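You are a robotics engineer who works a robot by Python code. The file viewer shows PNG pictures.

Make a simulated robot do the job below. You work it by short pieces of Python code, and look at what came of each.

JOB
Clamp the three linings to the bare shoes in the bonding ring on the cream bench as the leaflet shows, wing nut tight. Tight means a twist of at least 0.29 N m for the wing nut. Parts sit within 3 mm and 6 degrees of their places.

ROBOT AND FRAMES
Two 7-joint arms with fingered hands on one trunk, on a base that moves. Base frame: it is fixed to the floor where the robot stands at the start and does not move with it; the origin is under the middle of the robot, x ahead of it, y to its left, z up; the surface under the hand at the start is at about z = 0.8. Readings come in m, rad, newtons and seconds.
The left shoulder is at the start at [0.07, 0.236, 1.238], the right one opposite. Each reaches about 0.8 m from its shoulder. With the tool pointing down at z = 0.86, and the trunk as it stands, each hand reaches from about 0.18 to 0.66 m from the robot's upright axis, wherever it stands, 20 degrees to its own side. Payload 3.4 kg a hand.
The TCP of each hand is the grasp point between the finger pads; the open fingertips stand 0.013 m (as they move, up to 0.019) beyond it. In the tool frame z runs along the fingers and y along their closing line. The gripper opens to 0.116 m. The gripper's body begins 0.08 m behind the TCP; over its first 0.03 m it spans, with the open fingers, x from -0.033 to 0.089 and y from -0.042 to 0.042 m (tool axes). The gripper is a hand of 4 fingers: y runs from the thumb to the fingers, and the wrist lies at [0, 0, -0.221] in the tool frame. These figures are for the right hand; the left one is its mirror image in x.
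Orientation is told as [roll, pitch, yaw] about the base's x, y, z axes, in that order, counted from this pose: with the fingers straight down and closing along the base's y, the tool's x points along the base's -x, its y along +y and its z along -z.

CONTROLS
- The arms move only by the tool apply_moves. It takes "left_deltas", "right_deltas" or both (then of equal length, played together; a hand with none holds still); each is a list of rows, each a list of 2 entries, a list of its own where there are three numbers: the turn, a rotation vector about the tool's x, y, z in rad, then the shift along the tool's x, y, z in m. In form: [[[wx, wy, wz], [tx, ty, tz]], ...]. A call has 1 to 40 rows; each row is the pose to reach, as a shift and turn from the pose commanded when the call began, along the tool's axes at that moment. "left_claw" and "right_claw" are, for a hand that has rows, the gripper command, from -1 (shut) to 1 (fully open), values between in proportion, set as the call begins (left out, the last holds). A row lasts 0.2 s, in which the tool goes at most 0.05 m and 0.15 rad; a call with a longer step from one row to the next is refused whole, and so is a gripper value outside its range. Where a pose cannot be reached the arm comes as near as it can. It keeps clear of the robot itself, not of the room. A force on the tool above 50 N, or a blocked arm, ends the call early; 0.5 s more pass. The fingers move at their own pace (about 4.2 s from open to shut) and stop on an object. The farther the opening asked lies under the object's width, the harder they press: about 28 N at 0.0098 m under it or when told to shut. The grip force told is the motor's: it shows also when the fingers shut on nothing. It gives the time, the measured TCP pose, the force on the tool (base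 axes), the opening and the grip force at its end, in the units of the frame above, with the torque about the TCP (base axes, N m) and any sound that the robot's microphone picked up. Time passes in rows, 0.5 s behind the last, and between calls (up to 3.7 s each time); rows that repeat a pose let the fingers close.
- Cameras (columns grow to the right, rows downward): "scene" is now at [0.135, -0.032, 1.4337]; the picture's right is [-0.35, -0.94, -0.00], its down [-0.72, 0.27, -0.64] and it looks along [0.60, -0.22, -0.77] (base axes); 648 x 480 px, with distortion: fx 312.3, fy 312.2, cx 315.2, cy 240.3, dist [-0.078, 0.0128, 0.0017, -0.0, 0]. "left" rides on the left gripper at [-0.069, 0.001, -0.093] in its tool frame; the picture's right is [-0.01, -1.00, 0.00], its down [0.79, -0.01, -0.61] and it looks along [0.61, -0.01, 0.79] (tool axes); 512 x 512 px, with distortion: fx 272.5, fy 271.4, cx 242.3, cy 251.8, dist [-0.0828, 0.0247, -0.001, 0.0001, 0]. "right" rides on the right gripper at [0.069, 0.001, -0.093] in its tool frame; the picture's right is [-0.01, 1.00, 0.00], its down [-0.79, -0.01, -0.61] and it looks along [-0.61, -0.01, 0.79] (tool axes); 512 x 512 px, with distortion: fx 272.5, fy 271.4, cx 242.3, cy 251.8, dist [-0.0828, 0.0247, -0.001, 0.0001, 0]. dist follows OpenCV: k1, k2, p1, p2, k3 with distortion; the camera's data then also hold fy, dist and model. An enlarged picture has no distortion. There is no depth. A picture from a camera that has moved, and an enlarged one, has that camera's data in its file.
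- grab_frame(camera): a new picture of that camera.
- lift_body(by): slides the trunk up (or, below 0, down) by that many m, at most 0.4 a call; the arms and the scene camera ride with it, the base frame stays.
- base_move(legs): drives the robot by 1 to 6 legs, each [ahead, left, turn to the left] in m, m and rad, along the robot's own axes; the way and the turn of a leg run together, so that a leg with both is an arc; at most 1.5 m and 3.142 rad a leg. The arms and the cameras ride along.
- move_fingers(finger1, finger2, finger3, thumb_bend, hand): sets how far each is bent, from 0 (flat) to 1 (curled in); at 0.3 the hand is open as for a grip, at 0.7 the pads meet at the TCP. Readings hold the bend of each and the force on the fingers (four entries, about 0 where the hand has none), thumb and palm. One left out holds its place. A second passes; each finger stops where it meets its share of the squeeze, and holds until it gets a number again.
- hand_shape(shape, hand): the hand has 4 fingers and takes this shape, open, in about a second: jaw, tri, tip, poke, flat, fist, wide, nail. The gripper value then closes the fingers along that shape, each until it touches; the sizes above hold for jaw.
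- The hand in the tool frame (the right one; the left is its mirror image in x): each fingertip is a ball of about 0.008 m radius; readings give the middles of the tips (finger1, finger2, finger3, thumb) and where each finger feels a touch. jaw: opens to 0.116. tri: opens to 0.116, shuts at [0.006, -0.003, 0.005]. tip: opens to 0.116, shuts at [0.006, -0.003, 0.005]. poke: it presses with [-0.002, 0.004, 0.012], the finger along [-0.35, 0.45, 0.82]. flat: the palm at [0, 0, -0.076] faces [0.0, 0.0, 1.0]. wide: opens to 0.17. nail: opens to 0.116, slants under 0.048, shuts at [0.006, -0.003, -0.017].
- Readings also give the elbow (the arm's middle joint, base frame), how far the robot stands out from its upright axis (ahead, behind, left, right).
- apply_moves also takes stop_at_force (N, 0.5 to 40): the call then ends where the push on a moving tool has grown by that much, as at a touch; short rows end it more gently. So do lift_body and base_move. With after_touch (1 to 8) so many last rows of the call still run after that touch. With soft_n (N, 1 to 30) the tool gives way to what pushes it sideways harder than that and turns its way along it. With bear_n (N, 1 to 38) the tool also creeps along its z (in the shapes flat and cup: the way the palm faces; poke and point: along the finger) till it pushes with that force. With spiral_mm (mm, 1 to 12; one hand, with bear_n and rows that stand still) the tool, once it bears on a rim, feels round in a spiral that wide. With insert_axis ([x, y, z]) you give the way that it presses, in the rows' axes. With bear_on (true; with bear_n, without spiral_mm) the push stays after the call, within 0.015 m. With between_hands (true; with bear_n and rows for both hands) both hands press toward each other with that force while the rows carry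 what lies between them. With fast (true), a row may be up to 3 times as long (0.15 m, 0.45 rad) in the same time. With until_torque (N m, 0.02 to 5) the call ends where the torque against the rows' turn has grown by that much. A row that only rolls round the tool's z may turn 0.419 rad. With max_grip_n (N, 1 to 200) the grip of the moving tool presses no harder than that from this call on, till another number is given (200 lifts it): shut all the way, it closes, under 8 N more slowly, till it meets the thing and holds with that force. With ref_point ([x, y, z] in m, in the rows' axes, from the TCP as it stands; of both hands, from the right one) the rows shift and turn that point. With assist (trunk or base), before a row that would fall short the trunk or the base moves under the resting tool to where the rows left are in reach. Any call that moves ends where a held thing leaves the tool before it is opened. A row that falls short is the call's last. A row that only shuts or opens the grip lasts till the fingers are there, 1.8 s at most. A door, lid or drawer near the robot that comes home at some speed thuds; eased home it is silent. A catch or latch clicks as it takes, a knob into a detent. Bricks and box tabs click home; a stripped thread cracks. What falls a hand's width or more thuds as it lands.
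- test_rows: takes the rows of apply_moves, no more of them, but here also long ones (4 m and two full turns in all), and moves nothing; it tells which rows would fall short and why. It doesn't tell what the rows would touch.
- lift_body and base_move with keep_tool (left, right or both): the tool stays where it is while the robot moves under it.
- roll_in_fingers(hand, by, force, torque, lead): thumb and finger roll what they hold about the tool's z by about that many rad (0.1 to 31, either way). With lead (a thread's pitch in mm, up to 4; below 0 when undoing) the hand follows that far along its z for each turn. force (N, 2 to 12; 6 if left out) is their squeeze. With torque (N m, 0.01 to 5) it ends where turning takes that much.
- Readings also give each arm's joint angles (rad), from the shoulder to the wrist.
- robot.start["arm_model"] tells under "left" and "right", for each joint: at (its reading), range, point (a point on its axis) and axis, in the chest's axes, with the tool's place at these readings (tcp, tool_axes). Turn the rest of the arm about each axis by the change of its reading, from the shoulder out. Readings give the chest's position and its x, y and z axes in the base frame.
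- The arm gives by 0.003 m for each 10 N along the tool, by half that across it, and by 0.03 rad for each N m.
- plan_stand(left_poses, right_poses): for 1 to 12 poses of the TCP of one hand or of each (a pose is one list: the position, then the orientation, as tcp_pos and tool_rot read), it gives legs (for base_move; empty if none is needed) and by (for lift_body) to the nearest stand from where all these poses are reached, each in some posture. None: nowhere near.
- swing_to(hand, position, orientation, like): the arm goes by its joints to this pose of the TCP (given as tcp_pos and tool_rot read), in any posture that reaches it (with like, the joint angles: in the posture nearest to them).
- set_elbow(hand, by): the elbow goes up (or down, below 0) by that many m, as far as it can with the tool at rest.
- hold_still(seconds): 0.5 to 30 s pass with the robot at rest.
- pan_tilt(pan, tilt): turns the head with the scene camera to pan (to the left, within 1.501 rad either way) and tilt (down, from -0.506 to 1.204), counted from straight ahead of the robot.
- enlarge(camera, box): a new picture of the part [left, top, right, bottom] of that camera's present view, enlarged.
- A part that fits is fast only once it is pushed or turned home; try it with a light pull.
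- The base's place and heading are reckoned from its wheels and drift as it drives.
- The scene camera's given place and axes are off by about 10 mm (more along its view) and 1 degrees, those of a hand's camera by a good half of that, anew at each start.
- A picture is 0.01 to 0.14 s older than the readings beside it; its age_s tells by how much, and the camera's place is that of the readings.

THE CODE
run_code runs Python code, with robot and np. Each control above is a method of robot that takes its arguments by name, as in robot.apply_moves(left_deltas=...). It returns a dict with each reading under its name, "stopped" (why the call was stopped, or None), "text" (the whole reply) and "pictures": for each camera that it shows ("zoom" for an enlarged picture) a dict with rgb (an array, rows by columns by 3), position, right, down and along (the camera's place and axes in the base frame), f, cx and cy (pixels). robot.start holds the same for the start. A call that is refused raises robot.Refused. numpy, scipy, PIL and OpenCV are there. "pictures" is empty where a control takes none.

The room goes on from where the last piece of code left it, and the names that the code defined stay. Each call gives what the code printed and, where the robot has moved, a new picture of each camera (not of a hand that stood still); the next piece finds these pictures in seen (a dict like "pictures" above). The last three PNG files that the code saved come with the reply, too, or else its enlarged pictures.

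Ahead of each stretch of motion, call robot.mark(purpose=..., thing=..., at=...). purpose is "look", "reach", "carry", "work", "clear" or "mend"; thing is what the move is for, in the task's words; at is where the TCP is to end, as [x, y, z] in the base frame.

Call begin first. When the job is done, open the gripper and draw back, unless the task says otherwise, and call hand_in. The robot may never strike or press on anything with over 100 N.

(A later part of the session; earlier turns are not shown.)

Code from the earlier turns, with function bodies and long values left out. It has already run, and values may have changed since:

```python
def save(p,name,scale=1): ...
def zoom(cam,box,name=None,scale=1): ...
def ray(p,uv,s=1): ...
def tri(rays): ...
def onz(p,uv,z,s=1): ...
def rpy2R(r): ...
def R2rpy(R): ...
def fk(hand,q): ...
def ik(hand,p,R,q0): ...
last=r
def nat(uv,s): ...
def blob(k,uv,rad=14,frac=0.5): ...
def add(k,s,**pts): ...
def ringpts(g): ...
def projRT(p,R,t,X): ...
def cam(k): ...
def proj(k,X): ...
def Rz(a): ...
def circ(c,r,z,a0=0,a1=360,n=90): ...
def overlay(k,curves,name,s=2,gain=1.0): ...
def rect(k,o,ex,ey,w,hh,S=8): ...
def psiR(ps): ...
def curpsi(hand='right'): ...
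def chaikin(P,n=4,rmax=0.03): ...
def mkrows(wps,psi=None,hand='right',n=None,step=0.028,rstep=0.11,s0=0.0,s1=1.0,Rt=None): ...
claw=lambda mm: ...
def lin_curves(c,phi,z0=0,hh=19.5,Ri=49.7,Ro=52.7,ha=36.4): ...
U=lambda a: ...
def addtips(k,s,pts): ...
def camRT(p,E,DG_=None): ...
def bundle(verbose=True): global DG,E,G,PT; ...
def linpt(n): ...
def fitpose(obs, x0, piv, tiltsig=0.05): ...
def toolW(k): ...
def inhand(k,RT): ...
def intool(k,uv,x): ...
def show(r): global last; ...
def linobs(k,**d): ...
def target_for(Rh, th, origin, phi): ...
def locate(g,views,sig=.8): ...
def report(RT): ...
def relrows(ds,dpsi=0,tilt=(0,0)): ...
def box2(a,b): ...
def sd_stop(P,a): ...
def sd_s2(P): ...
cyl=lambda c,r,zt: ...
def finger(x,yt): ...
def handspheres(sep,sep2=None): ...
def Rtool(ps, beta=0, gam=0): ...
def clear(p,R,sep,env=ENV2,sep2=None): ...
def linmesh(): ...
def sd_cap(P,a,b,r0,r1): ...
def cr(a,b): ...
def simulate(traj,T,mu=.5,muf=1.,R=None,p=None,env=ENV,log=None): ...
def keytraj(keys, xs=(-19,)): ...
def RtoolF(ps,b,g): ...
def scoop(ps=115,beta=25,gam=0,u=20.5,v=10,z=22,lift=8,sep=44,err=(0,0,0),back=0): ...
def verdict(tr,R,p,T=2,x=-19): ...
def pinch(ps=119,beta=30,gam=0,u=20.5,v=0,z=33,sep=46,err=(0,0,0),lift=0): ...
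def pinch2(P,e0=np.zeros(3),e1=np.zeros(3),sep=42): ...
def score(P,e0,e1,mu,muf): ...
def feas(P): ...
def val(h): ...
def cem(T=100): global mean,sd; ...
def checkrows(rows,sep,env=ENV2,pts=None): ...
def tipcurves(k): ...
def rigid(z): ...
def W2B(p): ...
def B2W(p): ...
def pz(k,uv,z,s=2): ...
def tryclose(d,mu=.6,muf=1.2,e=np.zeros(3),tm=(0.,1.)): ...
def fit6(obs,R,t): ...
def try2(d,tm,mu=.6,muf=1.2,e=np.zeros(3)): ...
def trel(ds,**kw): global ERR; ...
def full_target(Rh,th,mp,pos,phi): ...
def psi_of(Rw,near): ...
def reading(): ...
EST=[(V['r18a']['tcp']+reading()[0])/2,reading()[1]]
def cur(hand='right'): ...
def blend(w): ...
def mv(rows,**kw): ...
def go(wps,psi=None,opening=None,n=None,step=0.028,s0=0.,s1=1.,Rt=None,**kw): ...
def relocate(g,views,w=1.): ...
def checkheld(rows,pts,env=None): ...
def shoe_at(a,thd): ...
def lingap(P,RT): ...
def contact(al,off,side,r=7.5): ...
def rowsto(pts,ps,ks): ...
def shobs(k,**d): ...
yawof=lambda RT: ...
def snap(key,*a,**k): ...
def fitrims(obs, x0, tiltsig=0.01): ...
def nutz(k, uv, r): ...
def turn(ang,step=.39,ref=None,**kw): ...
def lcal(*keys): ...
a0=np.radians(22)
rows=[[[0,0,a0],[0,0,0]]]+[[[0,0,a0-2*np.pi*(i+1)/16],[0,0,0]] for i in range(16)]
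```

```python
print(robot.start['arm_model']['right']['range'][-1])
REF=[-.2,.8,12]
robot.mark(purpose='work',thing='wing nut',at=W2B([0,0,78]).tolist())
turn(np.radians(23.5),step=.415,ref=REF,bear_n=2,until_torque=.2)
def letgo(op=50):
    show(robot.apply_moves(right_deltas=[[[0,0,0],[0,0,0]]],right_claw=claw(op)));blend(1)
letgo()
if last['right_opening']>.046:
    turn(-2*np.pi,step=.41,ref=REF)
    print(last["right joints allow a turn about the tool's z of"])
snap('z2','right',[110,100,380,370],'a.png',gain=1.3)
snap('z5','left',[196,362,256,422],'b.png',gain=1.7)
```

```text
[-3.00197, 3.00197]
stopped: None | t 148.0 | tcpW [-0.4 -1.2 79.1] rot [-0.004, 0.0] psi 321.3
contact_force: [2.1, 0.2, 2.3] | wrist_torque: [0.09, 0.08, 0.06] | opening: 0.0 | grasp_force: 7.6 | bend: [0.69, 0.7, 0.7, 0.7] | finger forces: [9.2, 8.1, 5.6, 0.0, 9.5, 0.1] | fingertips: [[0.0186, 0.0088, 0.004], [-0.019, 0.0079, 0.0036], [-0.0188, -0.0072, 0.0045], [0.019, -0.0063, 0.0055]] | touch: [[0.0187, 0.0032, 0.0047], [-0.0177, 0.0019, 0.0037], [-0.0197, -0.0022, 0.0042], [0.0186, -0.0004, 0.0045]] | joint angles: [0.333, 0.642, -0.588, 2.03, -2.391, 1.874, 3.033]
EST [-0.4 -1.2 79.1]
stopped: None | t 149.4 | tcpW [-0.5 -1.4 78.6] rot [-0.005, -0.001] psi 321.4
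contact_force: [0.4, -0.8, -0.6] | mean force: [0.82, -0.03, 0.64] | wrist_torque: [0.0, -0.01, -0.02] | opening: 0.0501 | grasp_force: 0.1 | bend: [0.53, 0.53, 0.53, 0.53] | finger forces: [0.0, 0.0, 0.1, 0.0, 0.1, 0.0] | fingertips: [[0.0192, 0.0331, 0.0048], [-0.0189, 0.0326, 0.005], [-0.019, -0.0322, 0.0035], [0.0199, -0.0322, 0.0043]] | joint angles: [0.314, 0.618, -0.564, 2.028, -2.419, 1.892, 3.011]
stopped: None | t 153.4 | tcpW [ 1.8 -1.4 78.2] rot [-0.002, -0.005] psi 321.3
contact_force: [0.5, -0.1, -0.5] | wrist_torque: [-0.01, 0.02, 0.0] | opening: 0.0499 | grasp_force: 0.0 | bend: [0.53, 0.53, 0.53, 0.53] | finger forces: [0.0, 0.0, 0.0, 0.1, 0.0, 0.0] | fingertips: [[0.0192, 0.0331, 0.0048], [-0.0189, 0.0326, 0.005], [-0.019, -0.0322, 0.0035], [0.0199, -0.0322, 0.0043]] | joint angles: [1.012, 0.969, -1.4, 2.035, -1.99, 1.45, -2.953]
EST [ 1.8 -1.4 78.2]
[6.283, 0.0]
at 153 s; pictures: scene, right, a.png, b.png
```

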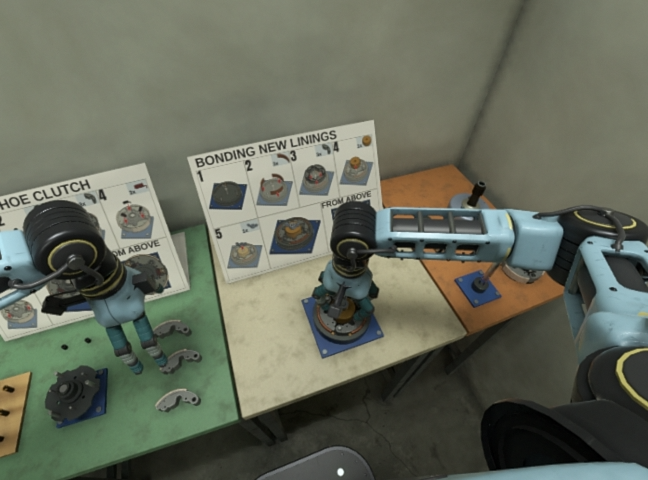

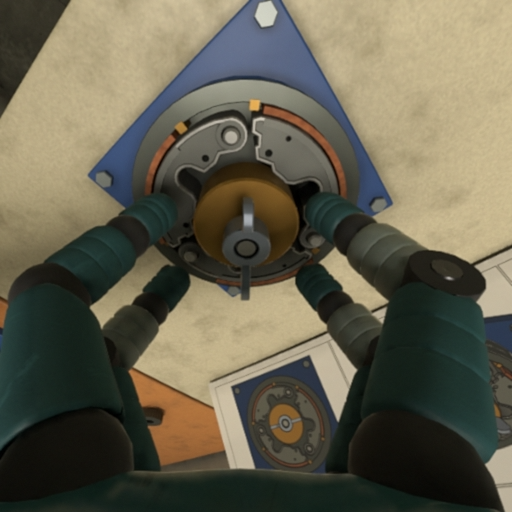

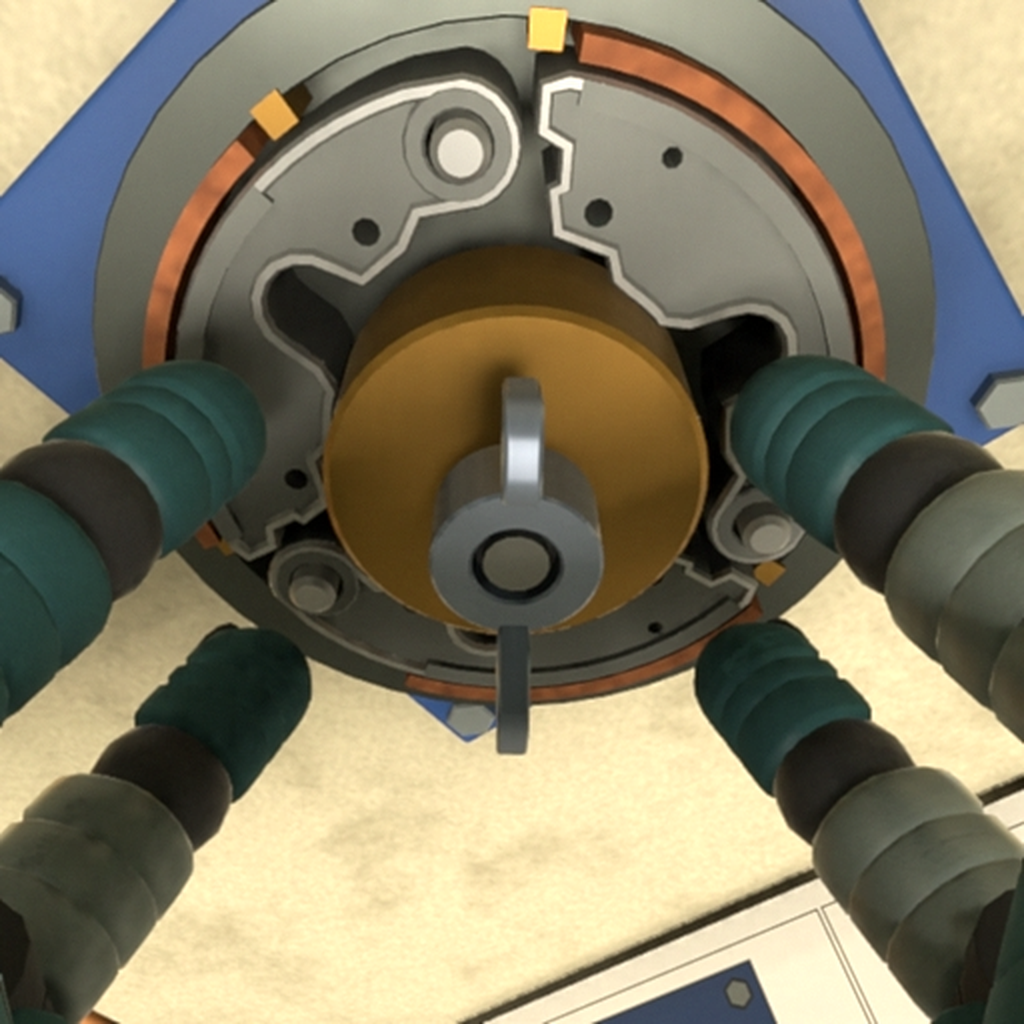

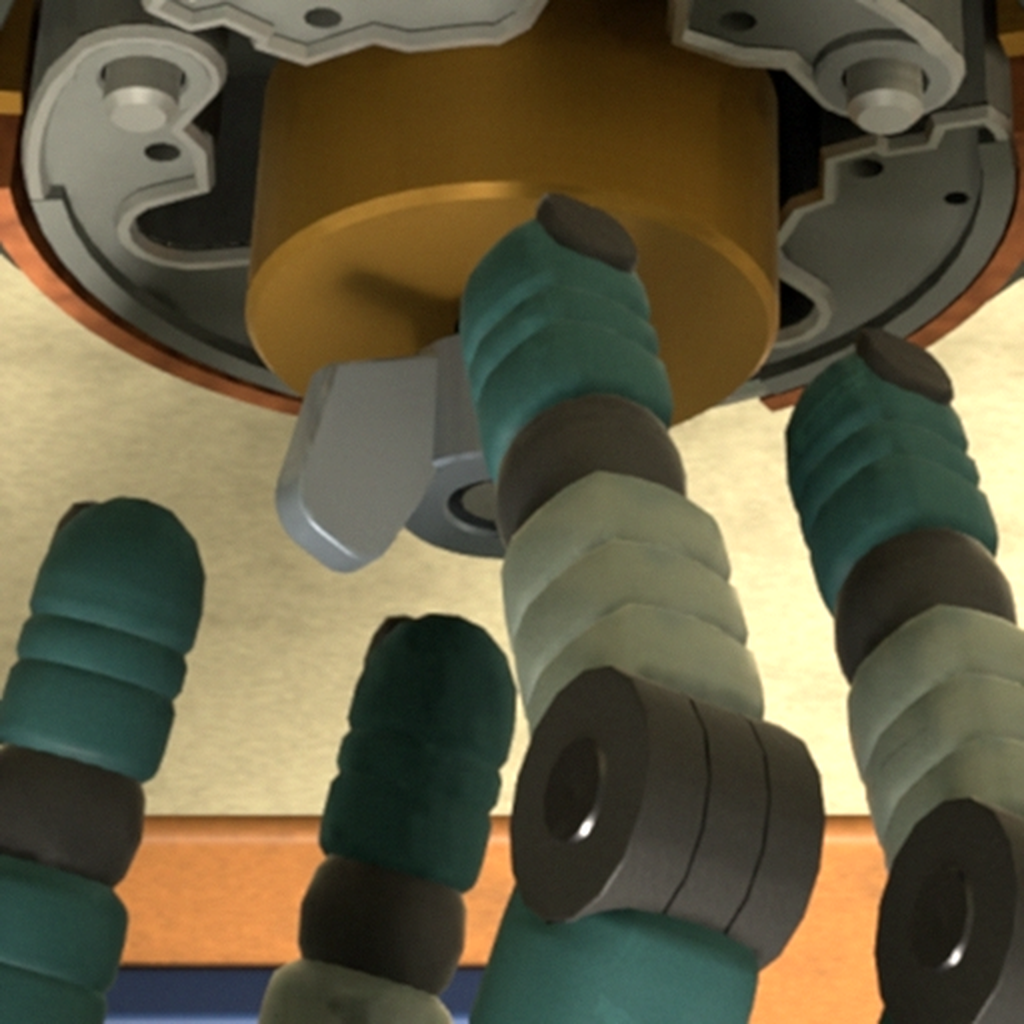

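```python
add('z2',2,pC=(460,153),pA=(765,535),pB=(312,595),s5=(547,29),s6=(275,113),s3=(769,573))
relocate('z',['z2'])
Rt_,pt_=toolW('z2');off=Rt_.T@(np.array([0,0,72.9])-pt_);print('hub top in tool',off)
def regrip(sh=(0,0,0),g=8):
    sh=(np.array(sh,float)/1000).tolist()
    show(robot.apply_moves(right_deltas=[[[0,0,0],sh]]*(2 if any(sh) else 1),right_claw=-1,max_grip_n=g));blend(1)
sh=off-[-.1,.8,6.7];print(sh)
if np.linalg.norm(sh)<3.5:
    regrip(sh)
    if last['right_opening']<.006:
        turn(np.radians(354),step=.415,ref=REF,bear_n=2,until_torque=.2)
snap('z2','right',[110,100,380,370],'a.png',gain=1.3)
snap('z5','left',[196,362,256,422],'b.png',gain=1.7)
```

```text
z [0.3 0.  0.  0.4 0.7 0.8] res [-0.2 -0.3  0.9  0.8 -0.1  0.  -0.2  0.1  0.2  0.  -0.6 -0.7]
EST [ 1.  -1.4 79. ]
hub top in tool [-0.4294  1.615   6.1488]
[-0.3294  0.815  -0.5512]
stopped: None | t 154.3 | tcpW [-0.1  0.4 79.9] rot [-0.004, -0.008] psi 321.3
contact_force: [-0.6, -0.2, 0.1] | wrist_torque: [-0.01, -0.01, 0.03] | opening: 0.0267 | grasp_force: 0.1 | bend: [0.6, 0.6, 0.6, 0.61] | finger forces: [0.1, 0.0, 0.0, 0.0, 0.0, 0.0] | fingertips: [[0.0194, 0.0213, 0.0055], [-0.0187, 0.0225, 0.0048], [-0.0193, -0.0232, 0.0052], [0.0188, -0.0211, 0.0049]] | joint angles: [1.016, 0.962, -1.398, 2.03, -1.988, 1.457, -2.951]
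at 155 s; pictures: scene, right, a.png, b.png
```

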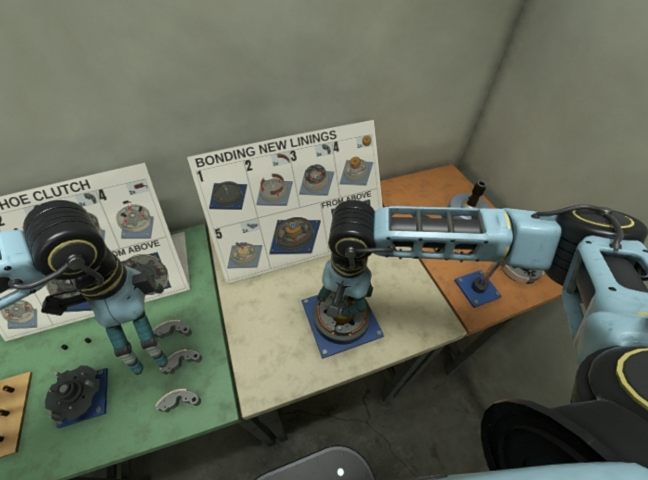

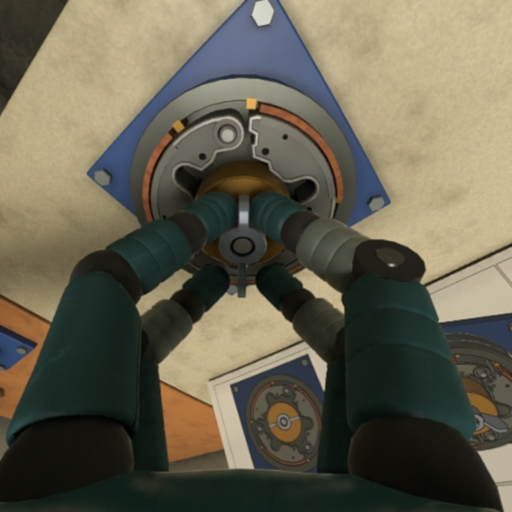

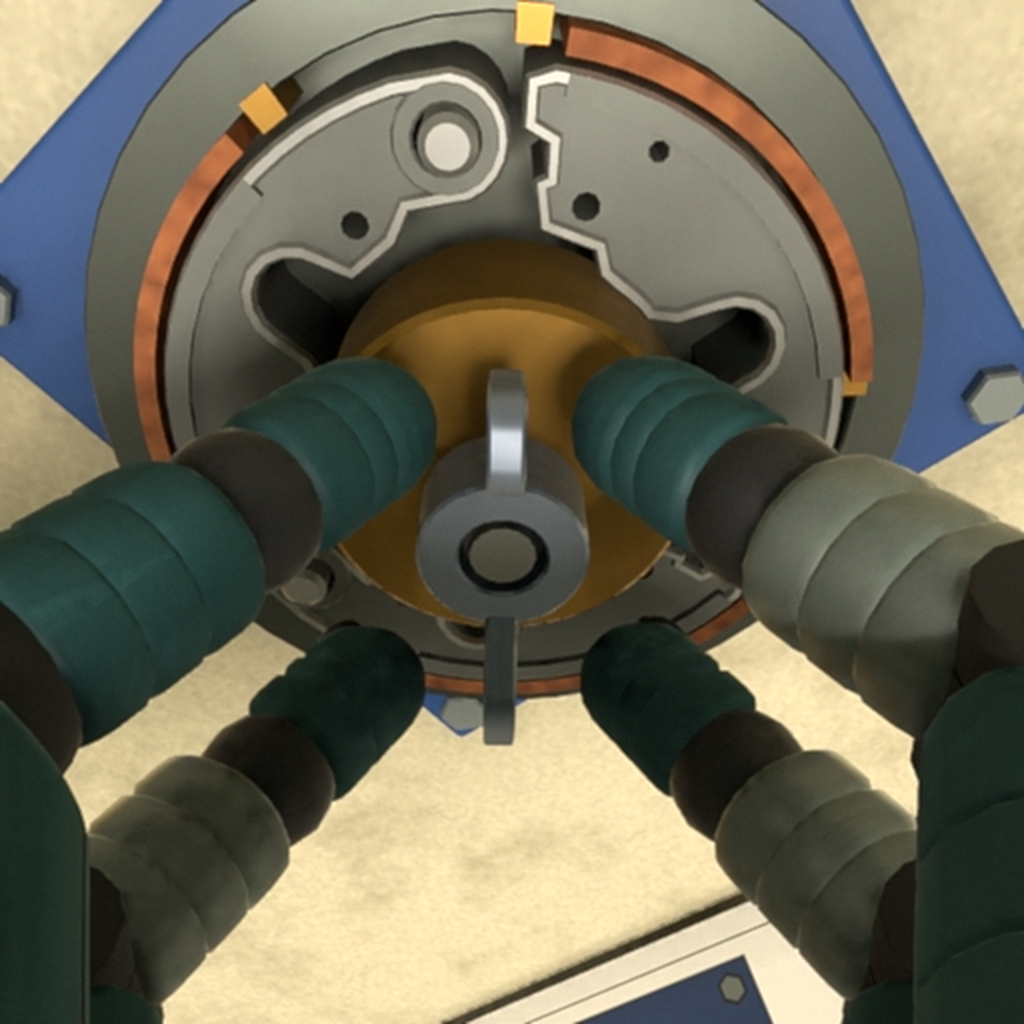

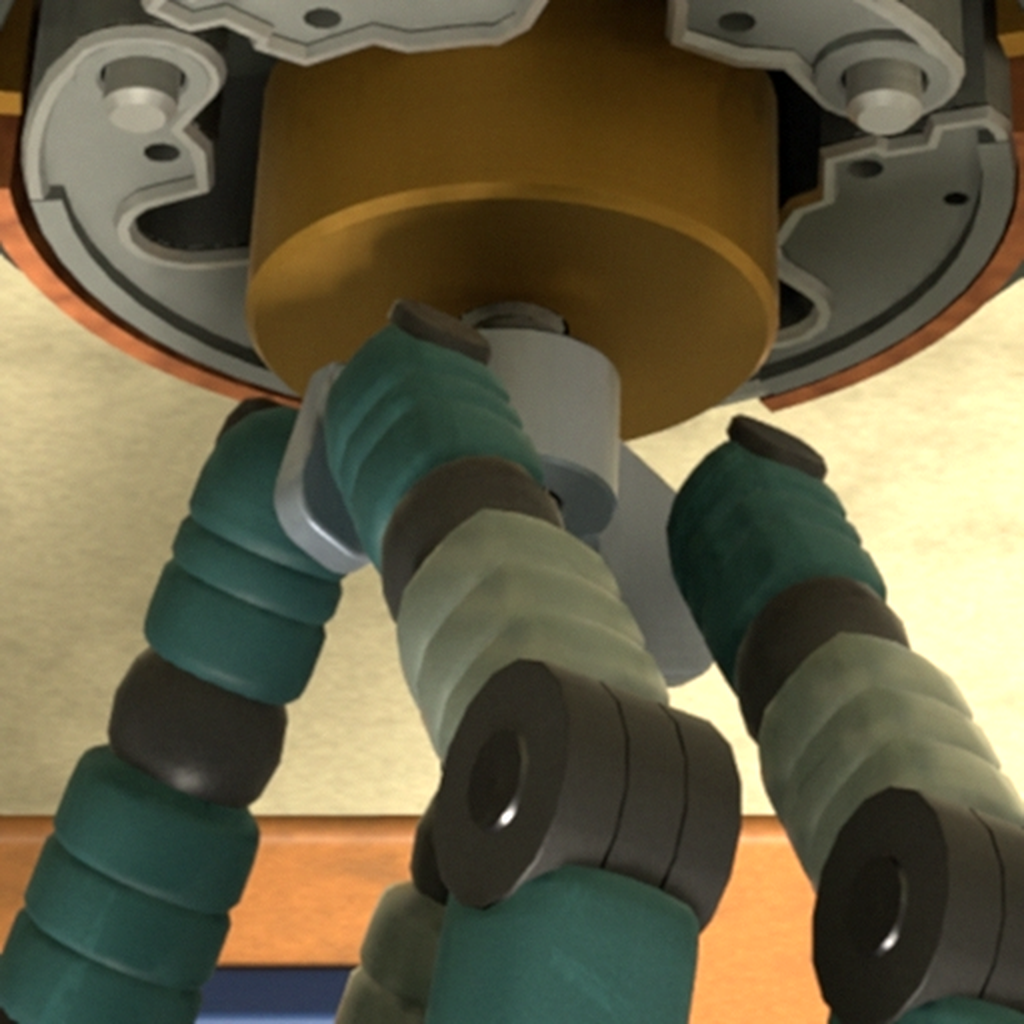

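```python
REF=[0,.4,12]
regrip()
if last['right_opening']<.006:
    turn(np.radians(354),step=.415,ref=REF,bear_n=2,until_torque=.2)
snap('z2','right',[110,100,380,370],'a.png',gain=1.3)
snap('z5','left',[196,362,256,422],'b.png',gain=1.7)
```

```text
stopped: None | t 155.8 | tcpW [ 0.2  0.3 79.7] rot [-0.004, -0.008] psi 321.3
contact_force: [-1.0, -0.5, -0.1] | mean force: [-0.73, -0.3, 0.15] | wrist_torque: [0.01, 0.03, 0.02] | opening: 0.0 | grasp_force: 7.7 | bend: [0.7, 0.7, 0.7, 0.7] | finger forces: [7.4, 5.4, 5.4, 0.1, 8.2, 0.0] | fingertips: [[0.0188, 0.0078, 0.0044], [-0.0195, 0.0084, 0.004], [-0.0189, -0.0078, 0.0048], [0.019, -0.008, 0.0046]] | touch: [[0.0196, 0.0029, 0.0051], [-0.0185, 0.0014, 0.0041], [-0.0194, -0.0014, 0.0045], [0.0195, -0.0016, 0.0045]] | joint angles: [1.016, 0.962, -1.4, 2.03, -1.988, 1.456, -2.951]
stopped: None | t 159.3 | tcpW [-0.1  0.5 78.1] rot [0.001, 0.005] psi 327.2
contact_force: [-0.6, 0.3, 1.3] | wrist_torque: [0.02, 0.02, 0.04] | opening: 0.0 | grasp_force: 8.0 | bend: [0.7, 0.7, 0.7, 0.7] | finger forces: [8.3, 7.1, 6.0, 0.0, 9.9, 0.0] | fingertips: [[0.0188, 0.0078, 0.0044], [-0.0195, 0.0084, 0.004], [-0.0189, -0.0078, 0.0048], [0.019, -0.008, 0.0046]] | touch: [[0.0189, 0.0032, 0.005], [-0.0182, 0.0026, 0.0036], [-0.0193, -0.0024, 0.0044], [0.0189, -0.0012, 0.0049]] | joint angles: [0.363, 0.679, -0.63, 2.023, -2.351, 1.836, 2.955]
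EST [-0.1  0.5 78.1]
at 159 s; pictures: scene, right, a.png, b.png
```

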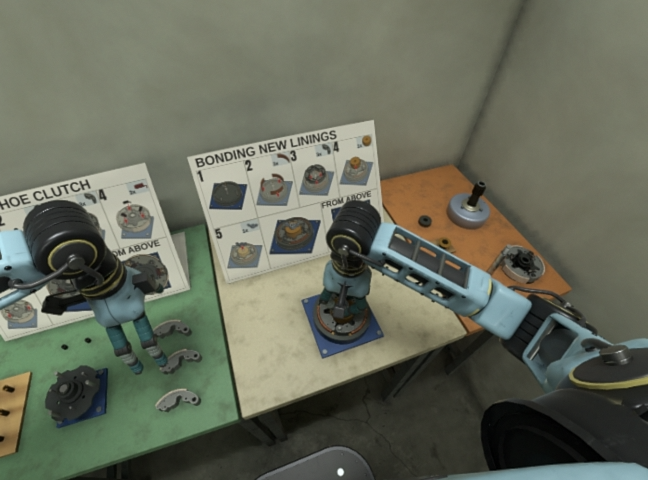

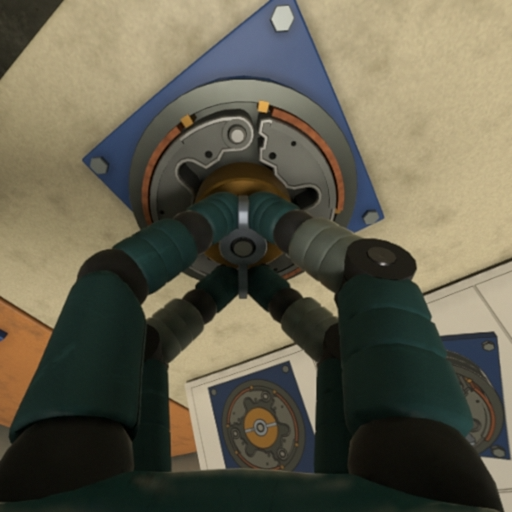

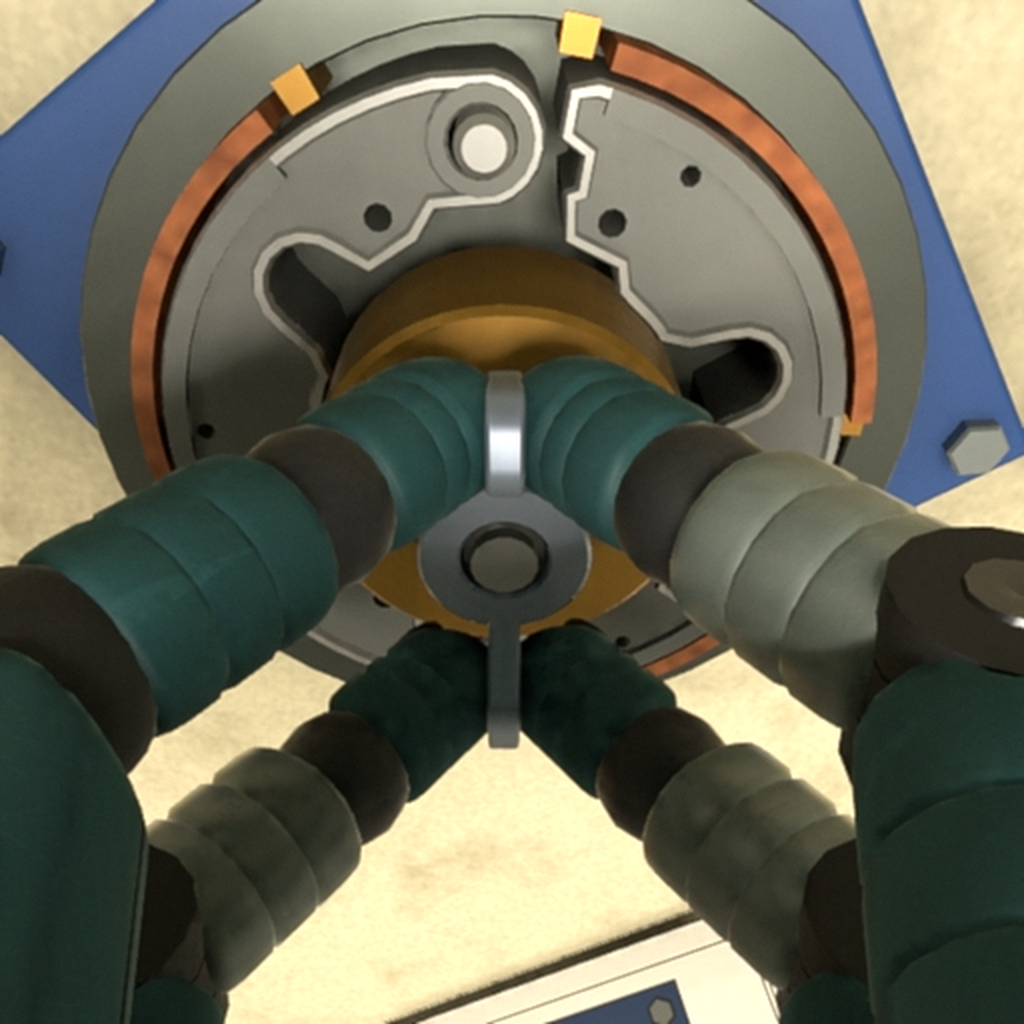

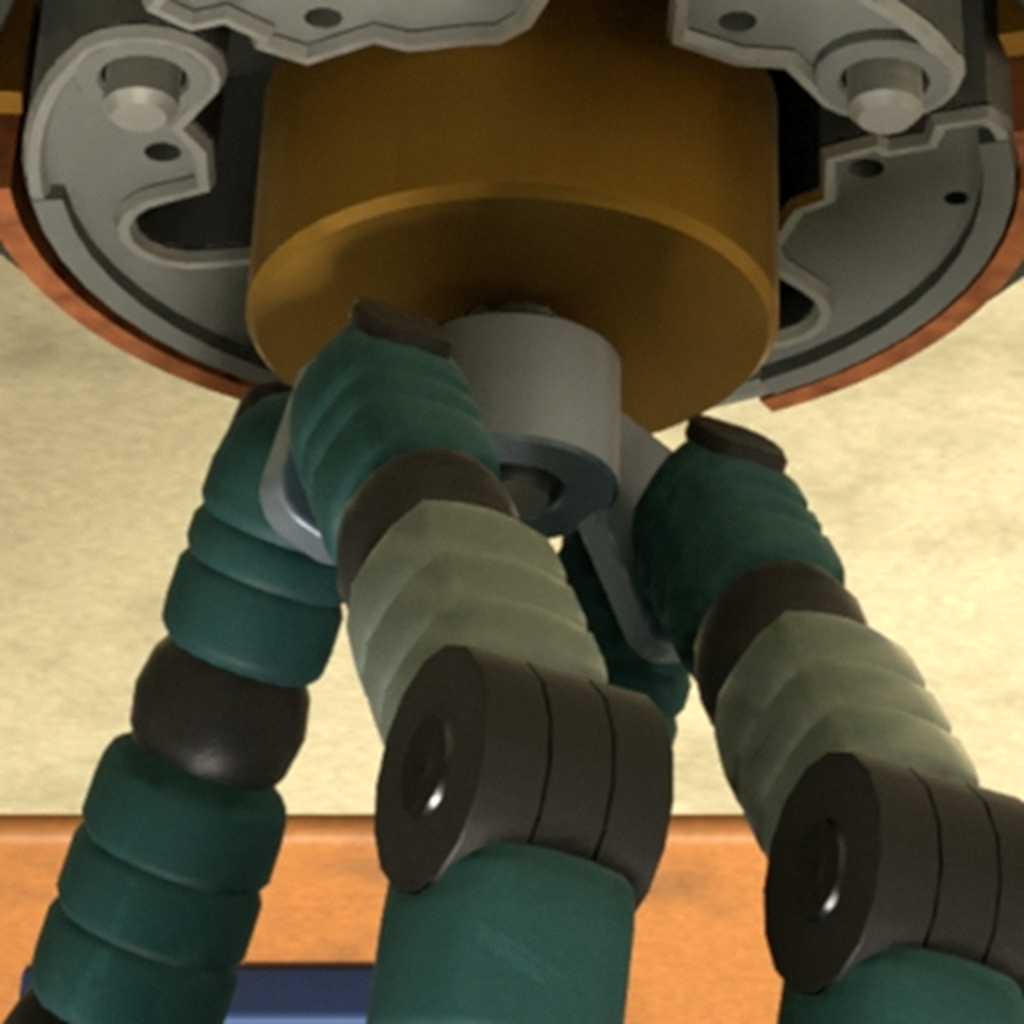

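```python
def stroke(back=352,fwd=352):
    letgo()
    if last['right_opening']<.046: return False
    turn(-np.radians(back),step=.415,ref=REF)
    if last['stopped'] or np.hypot(*B2W(EST[0])[:2])>3.2: return False
    regrip()
    if last['right_opening']>.006 or np.linalg.norm(last['right_contact_force'])>8: return False
    turn(np.radians(fwd),step=.415,ref=REF,bear_n=2,until_torque=.2)
    return not last['stopped']
robot.mark(purpose='work',thing='wing nut',at=W2B([0,0,76.5]).tolist())
print(stroke())
snap('z2','right',[110,100,380,370],'a.png',gain=1.3)
snap('z5','left',[206,372,246,412],'b.png',gain=1.7)
```

```text
stopped: None | t 160.7 | tcpW [-0.4  0.7 77.8] rot [0.001, 0.002] psi 327.5
contact_force: [0.2, -0.4, 0.5] | mean force: [-0.09, -0.14, 0.47] | wrist_torque: [-0.01, -0.01, 0.0] | opening: 0.0503 | grasp_force: 0.0 | bend: [0.53, 0.53, 0.53, 0.52] | finger forces: [0.0, 0.0, 0.0, 0.0, 0.0, 0.0] | fingertips: [[0.0198, 0.0335, 0.0039], [-0.019, 0.033, 0.0035], [-0.0194, -0.0325, 0.004], [0.019, -0.0331, 0.0036]] | joint angles: [0.365, 0.681, -0.632, 2.025, -2.353, 1.834, 2.953]
stopped: None | t 164.4 | tcpW [ 0.1  0.3 77.2] rot [-0.003, -0.004] psi 319.3
contact_force: [0.7, 0.2, -0.2] | wrist_torque: [-0.02, 0.01, 0.01] | opening: 0.0507 | grasp_force: 0.0 | bend: [0.53, 0.53, 0.53, 0.52] | finger forces: [0.1, 0.0, 0.1, 0.1, 0.0, 0.1] | fingertips: [[0.0198, 0.0335, 0.0039], [-0.019, 0.033, 0.0035], [-0.0194, -0.0325, 0.004], [0.019, -0.0331, 0.0036]] | joint angles: [1.025, 0.962, -1.417, 2.028, -1.986, 1.445, -2.915]
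EST [ 0.1  0.3 77.2]
stopped: None | t 166.9 | tcpW [ 0.2  0.3 76.7] rot [-0.003, -0.004] psi 319.3
contact_force: [0.0, 0.9, 0.0] | mean force: [-0.02, 0.01, -0.04] | wrist_torque: [-0.04, -0.03, 0.04] | opening: 0.0056 | grasp_force: 8.1 | bend: [0.71, 0.69, 0.71, 0.68] | finger forces: [4.2, 7.5, 6.1, 0.1, 4.8, 0.0] | fingertips: [[0.019, 0.0066, 0.003], [-0.0195, 0.0092, 0.0049], [-0.0188, -0.0063, 0.0039], [0.0198, -0.0097, 0.0041]] | touch: [[0.0176, 0.0008, 0.0024], [-0.0187, 0.0042, 0.0053], [-0.0171, 0.0006, 0.0047], [0.0191, -0.0027, 0.0024]] | joint angles: [1.025, 0.963, -1.417, 2.028, -1.986, 1.443, -2.916]
stopped: None | t 170.5 | tcpW [ 0.8 -0.5 75. ] rot [0.004, -0.001] psi 327.5
contact_force: [0.0, 0.2, 0.7] | wrist_torque: [-0.03, -0.03, 0.05] | opening: 0.0055 | grasp_force: 7.5 | bend: [0.71, 0.69, 0.71, 0.68] | finger forces: [3.8, 7.9, 7.1, 0.1, 4.9, 0.1] | fingertips: [[0.019, 0.0066, 0.003], [-0.0194, 0.009, 0.0029], [-0.0188, -0.0063, 0.0039], [0.0198, -0.0097, 0.0041]] | touch: [[0.0179, 0.0007, 0.0022], [-0.019, 0.0031, 0.0042], [-0.0177, -0.0009, 0.0042], [0.0184, -0.0024, 0.0031]] | joint angles: [0.37, 0.695, -0.651, 2.023, -2.346, 1.817, 2.964]
EST [ 0.8 -0.5 75. ]
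True
at 170 s; pictures: scene, right, a.png, b.png
```

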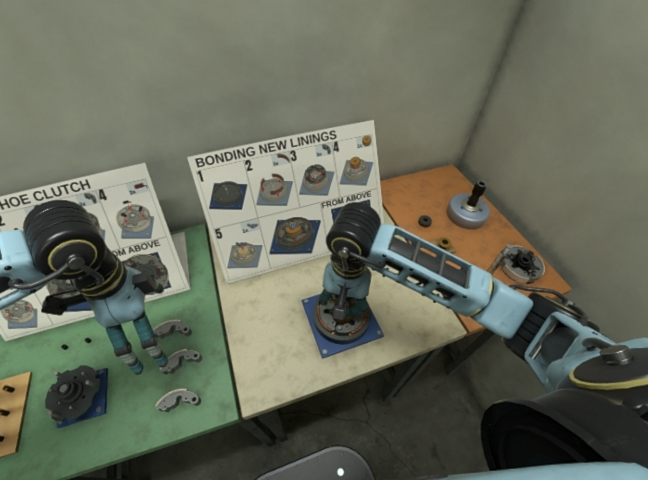

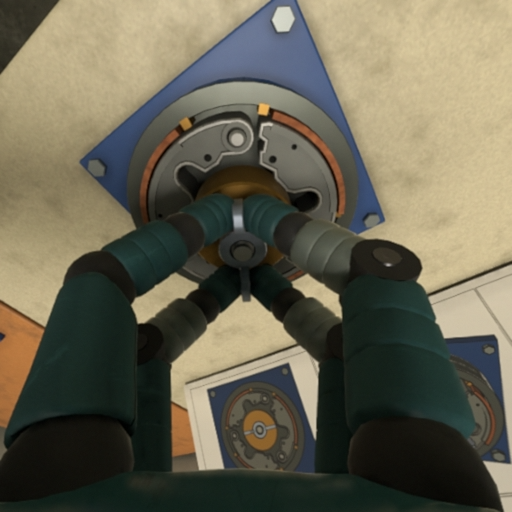

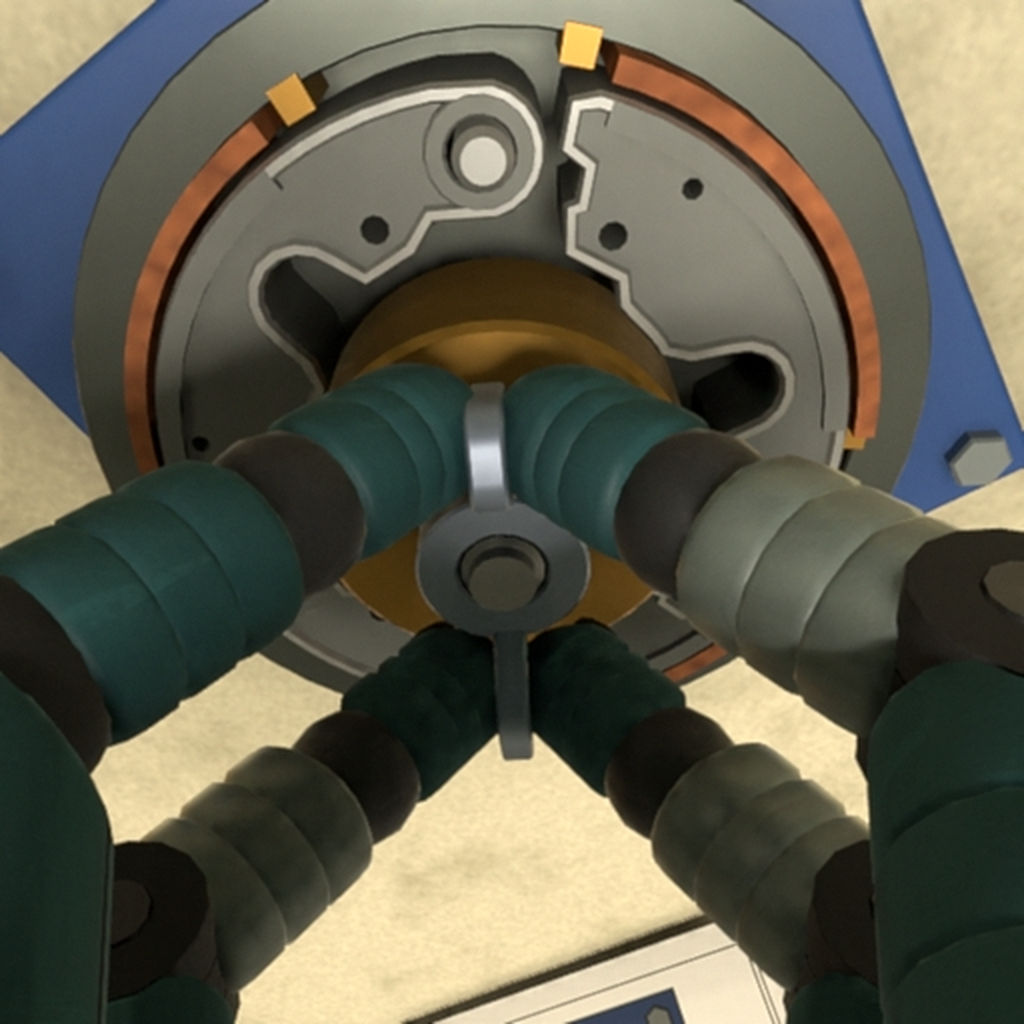

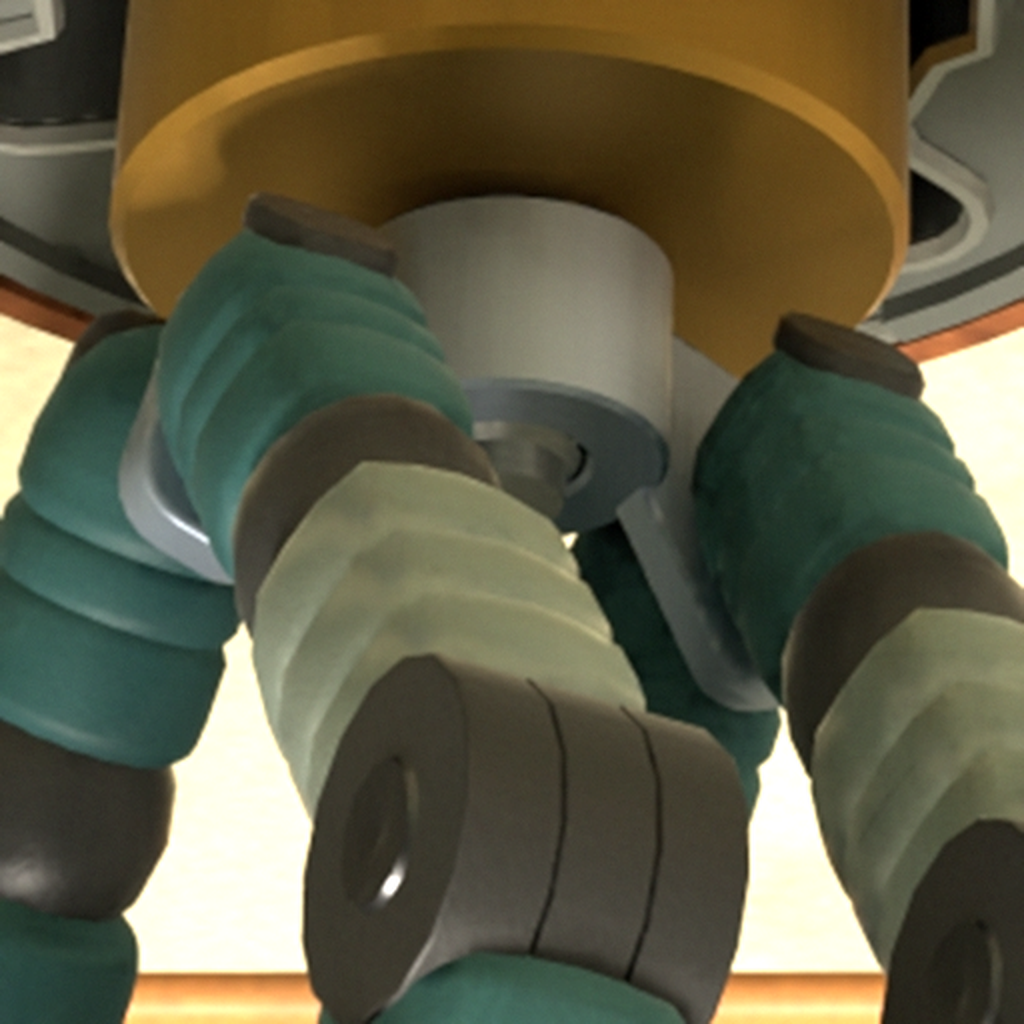

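```python
def letgo(op=50,up=1.5):
    show(robot.apply_moves(right_deltas=[[[0,0,0],[0,0,0]],[[0,0,0],[0,0,-up/1000]]],right_claw=claw(op)));blend(1)
robot.mark(purpose='work',thing='wing nut',at=W2B([0,0,75]).tolist())
letgo(up=2.)
if last['right_opening']>.046:
    turn(-np.radians(353),step=.415,ref=REF)
    if not last['stopped'] and np.hypot(*B2W(EST[0])[:2])<3.2:
        regrip()
        if last['right_grasp_force']>4 and np.linalg.norm(last['right_contact_force'])<8:
            turn(np.radians(354),step=.415,ref=REF,bear_n=2,until_torque=.2)
snap('z2','right',[110,100,380,370],'a.png',gain=1.3)
snap('z5','left',[206,372,246,412],'b.png',gain=1.7)
```

```text
stopped: None | t 172.1 | tcpW [-0.3 -0.4 75.5] rot [0.003, -0.001] psi 327.5
contact_force: [0.6, 0.6, -0.5] | wrist_torque: [-0.02, 0.02, 0.0] | opening: 0.0497 | grasp_force: 0.0 | bend: [0.53, 0.53, 0.53, 0.53] | finger forces: [0.0, 0.1, 0.1, 0.0, 0.0, 0.0] | fingertips: [[0.0187, 0.0314, 0.0045], [-0.0192, 0.0334, 0.0057], [-0.0193, -0.0317, 0.0033], [0.0186, -0.0333, 0.0054]] | joint angles: [0.374, 0.693, -0.651, 2.026, -2.344, 1.819, 2.962]
stopped: None | t 175.6 | tcpW [ 1.8 -0.1 75. ] rot [0.0, -0.002] psi 320.7
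contact_force: [-0.5, -0.3, -0.4] | wrist_torque: [0.04, -0.02, 0.0] | opening: 0.0495 | grasp_force: 0.0 | bend: [0.53, 0.53, 0.53, 0.53] | finger forces: [0.1, 0.1, 0.1, 0.0, 0.0, 0.0] | fingertips: [[0.0187, 0.0314, 0.0045], [-0.0192, 0.0334, 0.0057], [-0.0189, -0.0327, 0.0044], [0.0186, -0.0333, 0.0054]] | joint angles: [1.031, 0.965, -1.429, 2.026, -1.984, 1.431, -2.937]
EST [ 1.8 -0.1 75. ]
stopped: None | t 178.0 | tcpW [-0.6  0.4 74.3] rot [0.0, -0.004] psi 320.7
contact_force: [1.1, 0.8, 0.0] | mean force: [0.01, 0.05, 0.17] | wrist_torque: [0.01, -0.02, 0.04] | opening: 0.0023 | grasp_force: 7.9 | bend: [0.71, 0.69, 0.71, 0.68] | finger forces: [6.3, 7.0, 5.7, 0.0, 6.9, 0.0] | fingertips: [[0.0193, 0.006, 0.0037], [-0.0189, 0.0095, 0.0051], [-0.0182, -0.0052, 0.0042], [0.0196, -0.0097, 0.0046]] | touch: [[0.0183, 0.0007, 0.0047], [-0.0195, 0.0051, 0.0051], [-0.0179, 0.0004, 0.0048], [0.0187, -0.0039, 0.0044]] | joint angles: [1.03, 0.963, -1.429, 2.026, -1.988, 1.431, -2.936]
stopped: None | t 181.6 | tcpW [ 0.9 -0.  73.1] rot [0.001, -0.003] psi 326.3
contact_force: [1.8, 1.1, 1.8] | wrist_torque: [-0.05, -0.04, 0.09] | opening: 0.0023 | grasp_force: 8.2 | bend: [0.71, 0.69, 0.71, 0.68] | finger forces: [7.4, 7.9, 6.6, 0.1, 7.3, 0.0] | fingertips: [[0.0193, 0.006, 0.0037], [-0.0189, 0.0095, 0.0051], [-0.0182, -0.0052, 0.0042], [0.0196, -0.0097, 0.0046]] | touch: [[0.0176, -0.0003, 0.0046], [-0.0193, 0.0046, 0.0045], [-0.0169, -0.0001, 0.0041], [0.0199, -0.0037, 0.0041]] | joint angles: [0.368, 0.698, -0.656, 2.023, -2.346, 1.808, 2.985]
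EST [ 0.9 -0.  73.1]
at 182 s; pictures: scene, right, a.png, b.png
```

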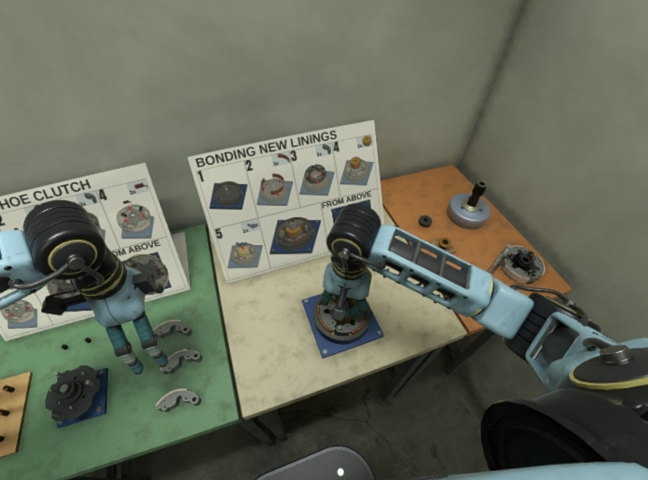

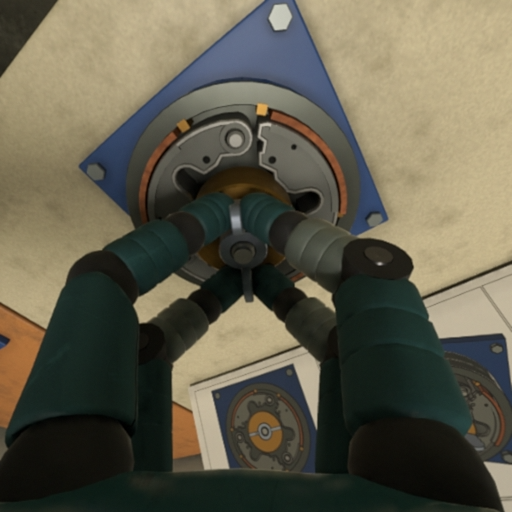

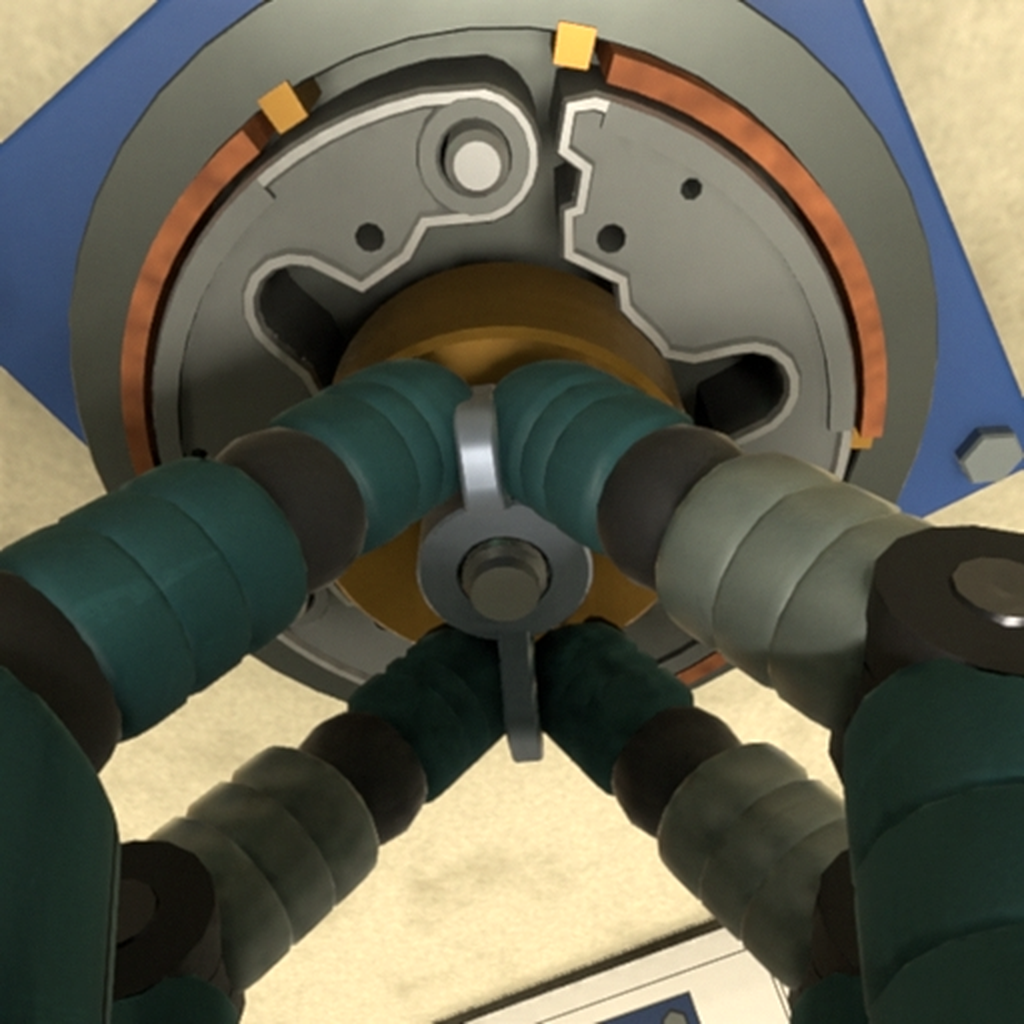

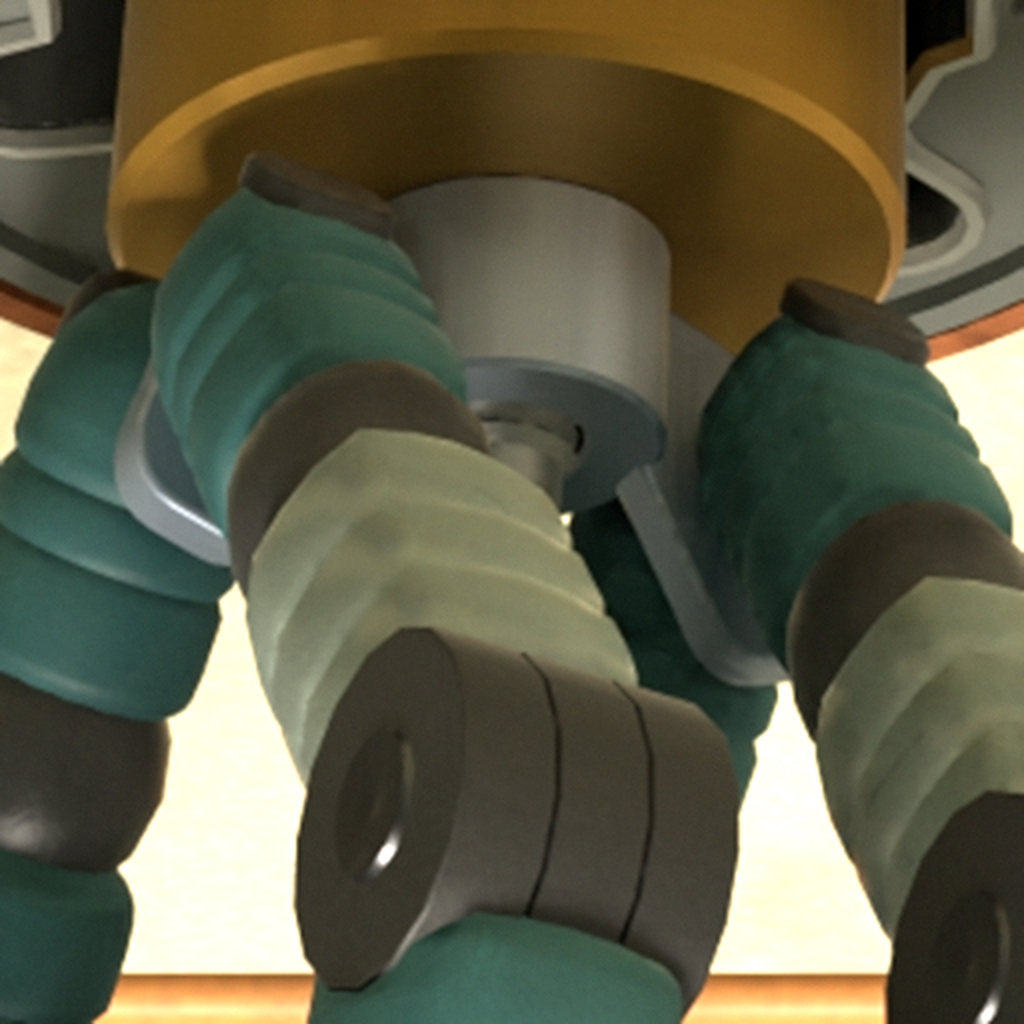

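```python
robot.mark(purpose='work',thing='wing nut',at=W2B([0,0,75]).tolist())
letgo(up=3.5)
if last['right_opening']>.046:
    turn(-np.radians(188.5),step=.415,ref=REF)
snap('z2','right',[110,100,380,370],'a.png',gain=1.3)
snap('z5','left',[206,372,246,412],'b.png',gain=1.7)
```

```text
stopped: None | t 183.3 | tcpW [-0.  -0.5 75.3] rot [0.003, -0.001] psi 326.4
contact_force: [-0.3, -0.6, -0.8] | wrist_torque: [0.0, 0.01, 0.03] | opening: 0.0499 | grasp_force: 0.1 | bend: [0.53, 0.53, 0.53, 0.52] | finger forces: [0.0, 0.1, 0.0, 0.1, 0.0, 0.0] | fingertips: [[0.0189, 0.0333, 0.0043], [-0.0187, 0.0341, 0.0046], [-0.02, -0.0323, 0.0047], [0.0192, -0.0333, 0.0036]] | joint angles: [0.372, 0.7, -0.653, 2.028, -2.34, 1.813, 2.985]
stopped: None | t 185.5 | tcpW [-1.   0.9 75.8] rot [0.002, 0.002] psi 155.2
contact_force: [0.0, -0.2, -1.1] | wrist_torque: [-0.01, 0.03, -0.01] | opening: 0.0497 | grasp_force: 0.1 | bend: [0.53, 0.53, 0.53, 0.52] | finger forces: [0.0, 0.2, 0.0, 0.0, 0.1, 0.1] | fingertips: [[0.0189, 0.0333, 0.0043], [-0.0187, 0.0341, 0.0046], [-0.0189, -0.0338, 0.0041], [0.0192, -0.0333, 0.0036]] | joint angles: [0.782, 0.918, -1.145, 2.023, -2.082, 1.559, -0.112]
EST [-1.   0.9 75.8]
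at 186 s; pictures: scene, right, a.png, b.png
```

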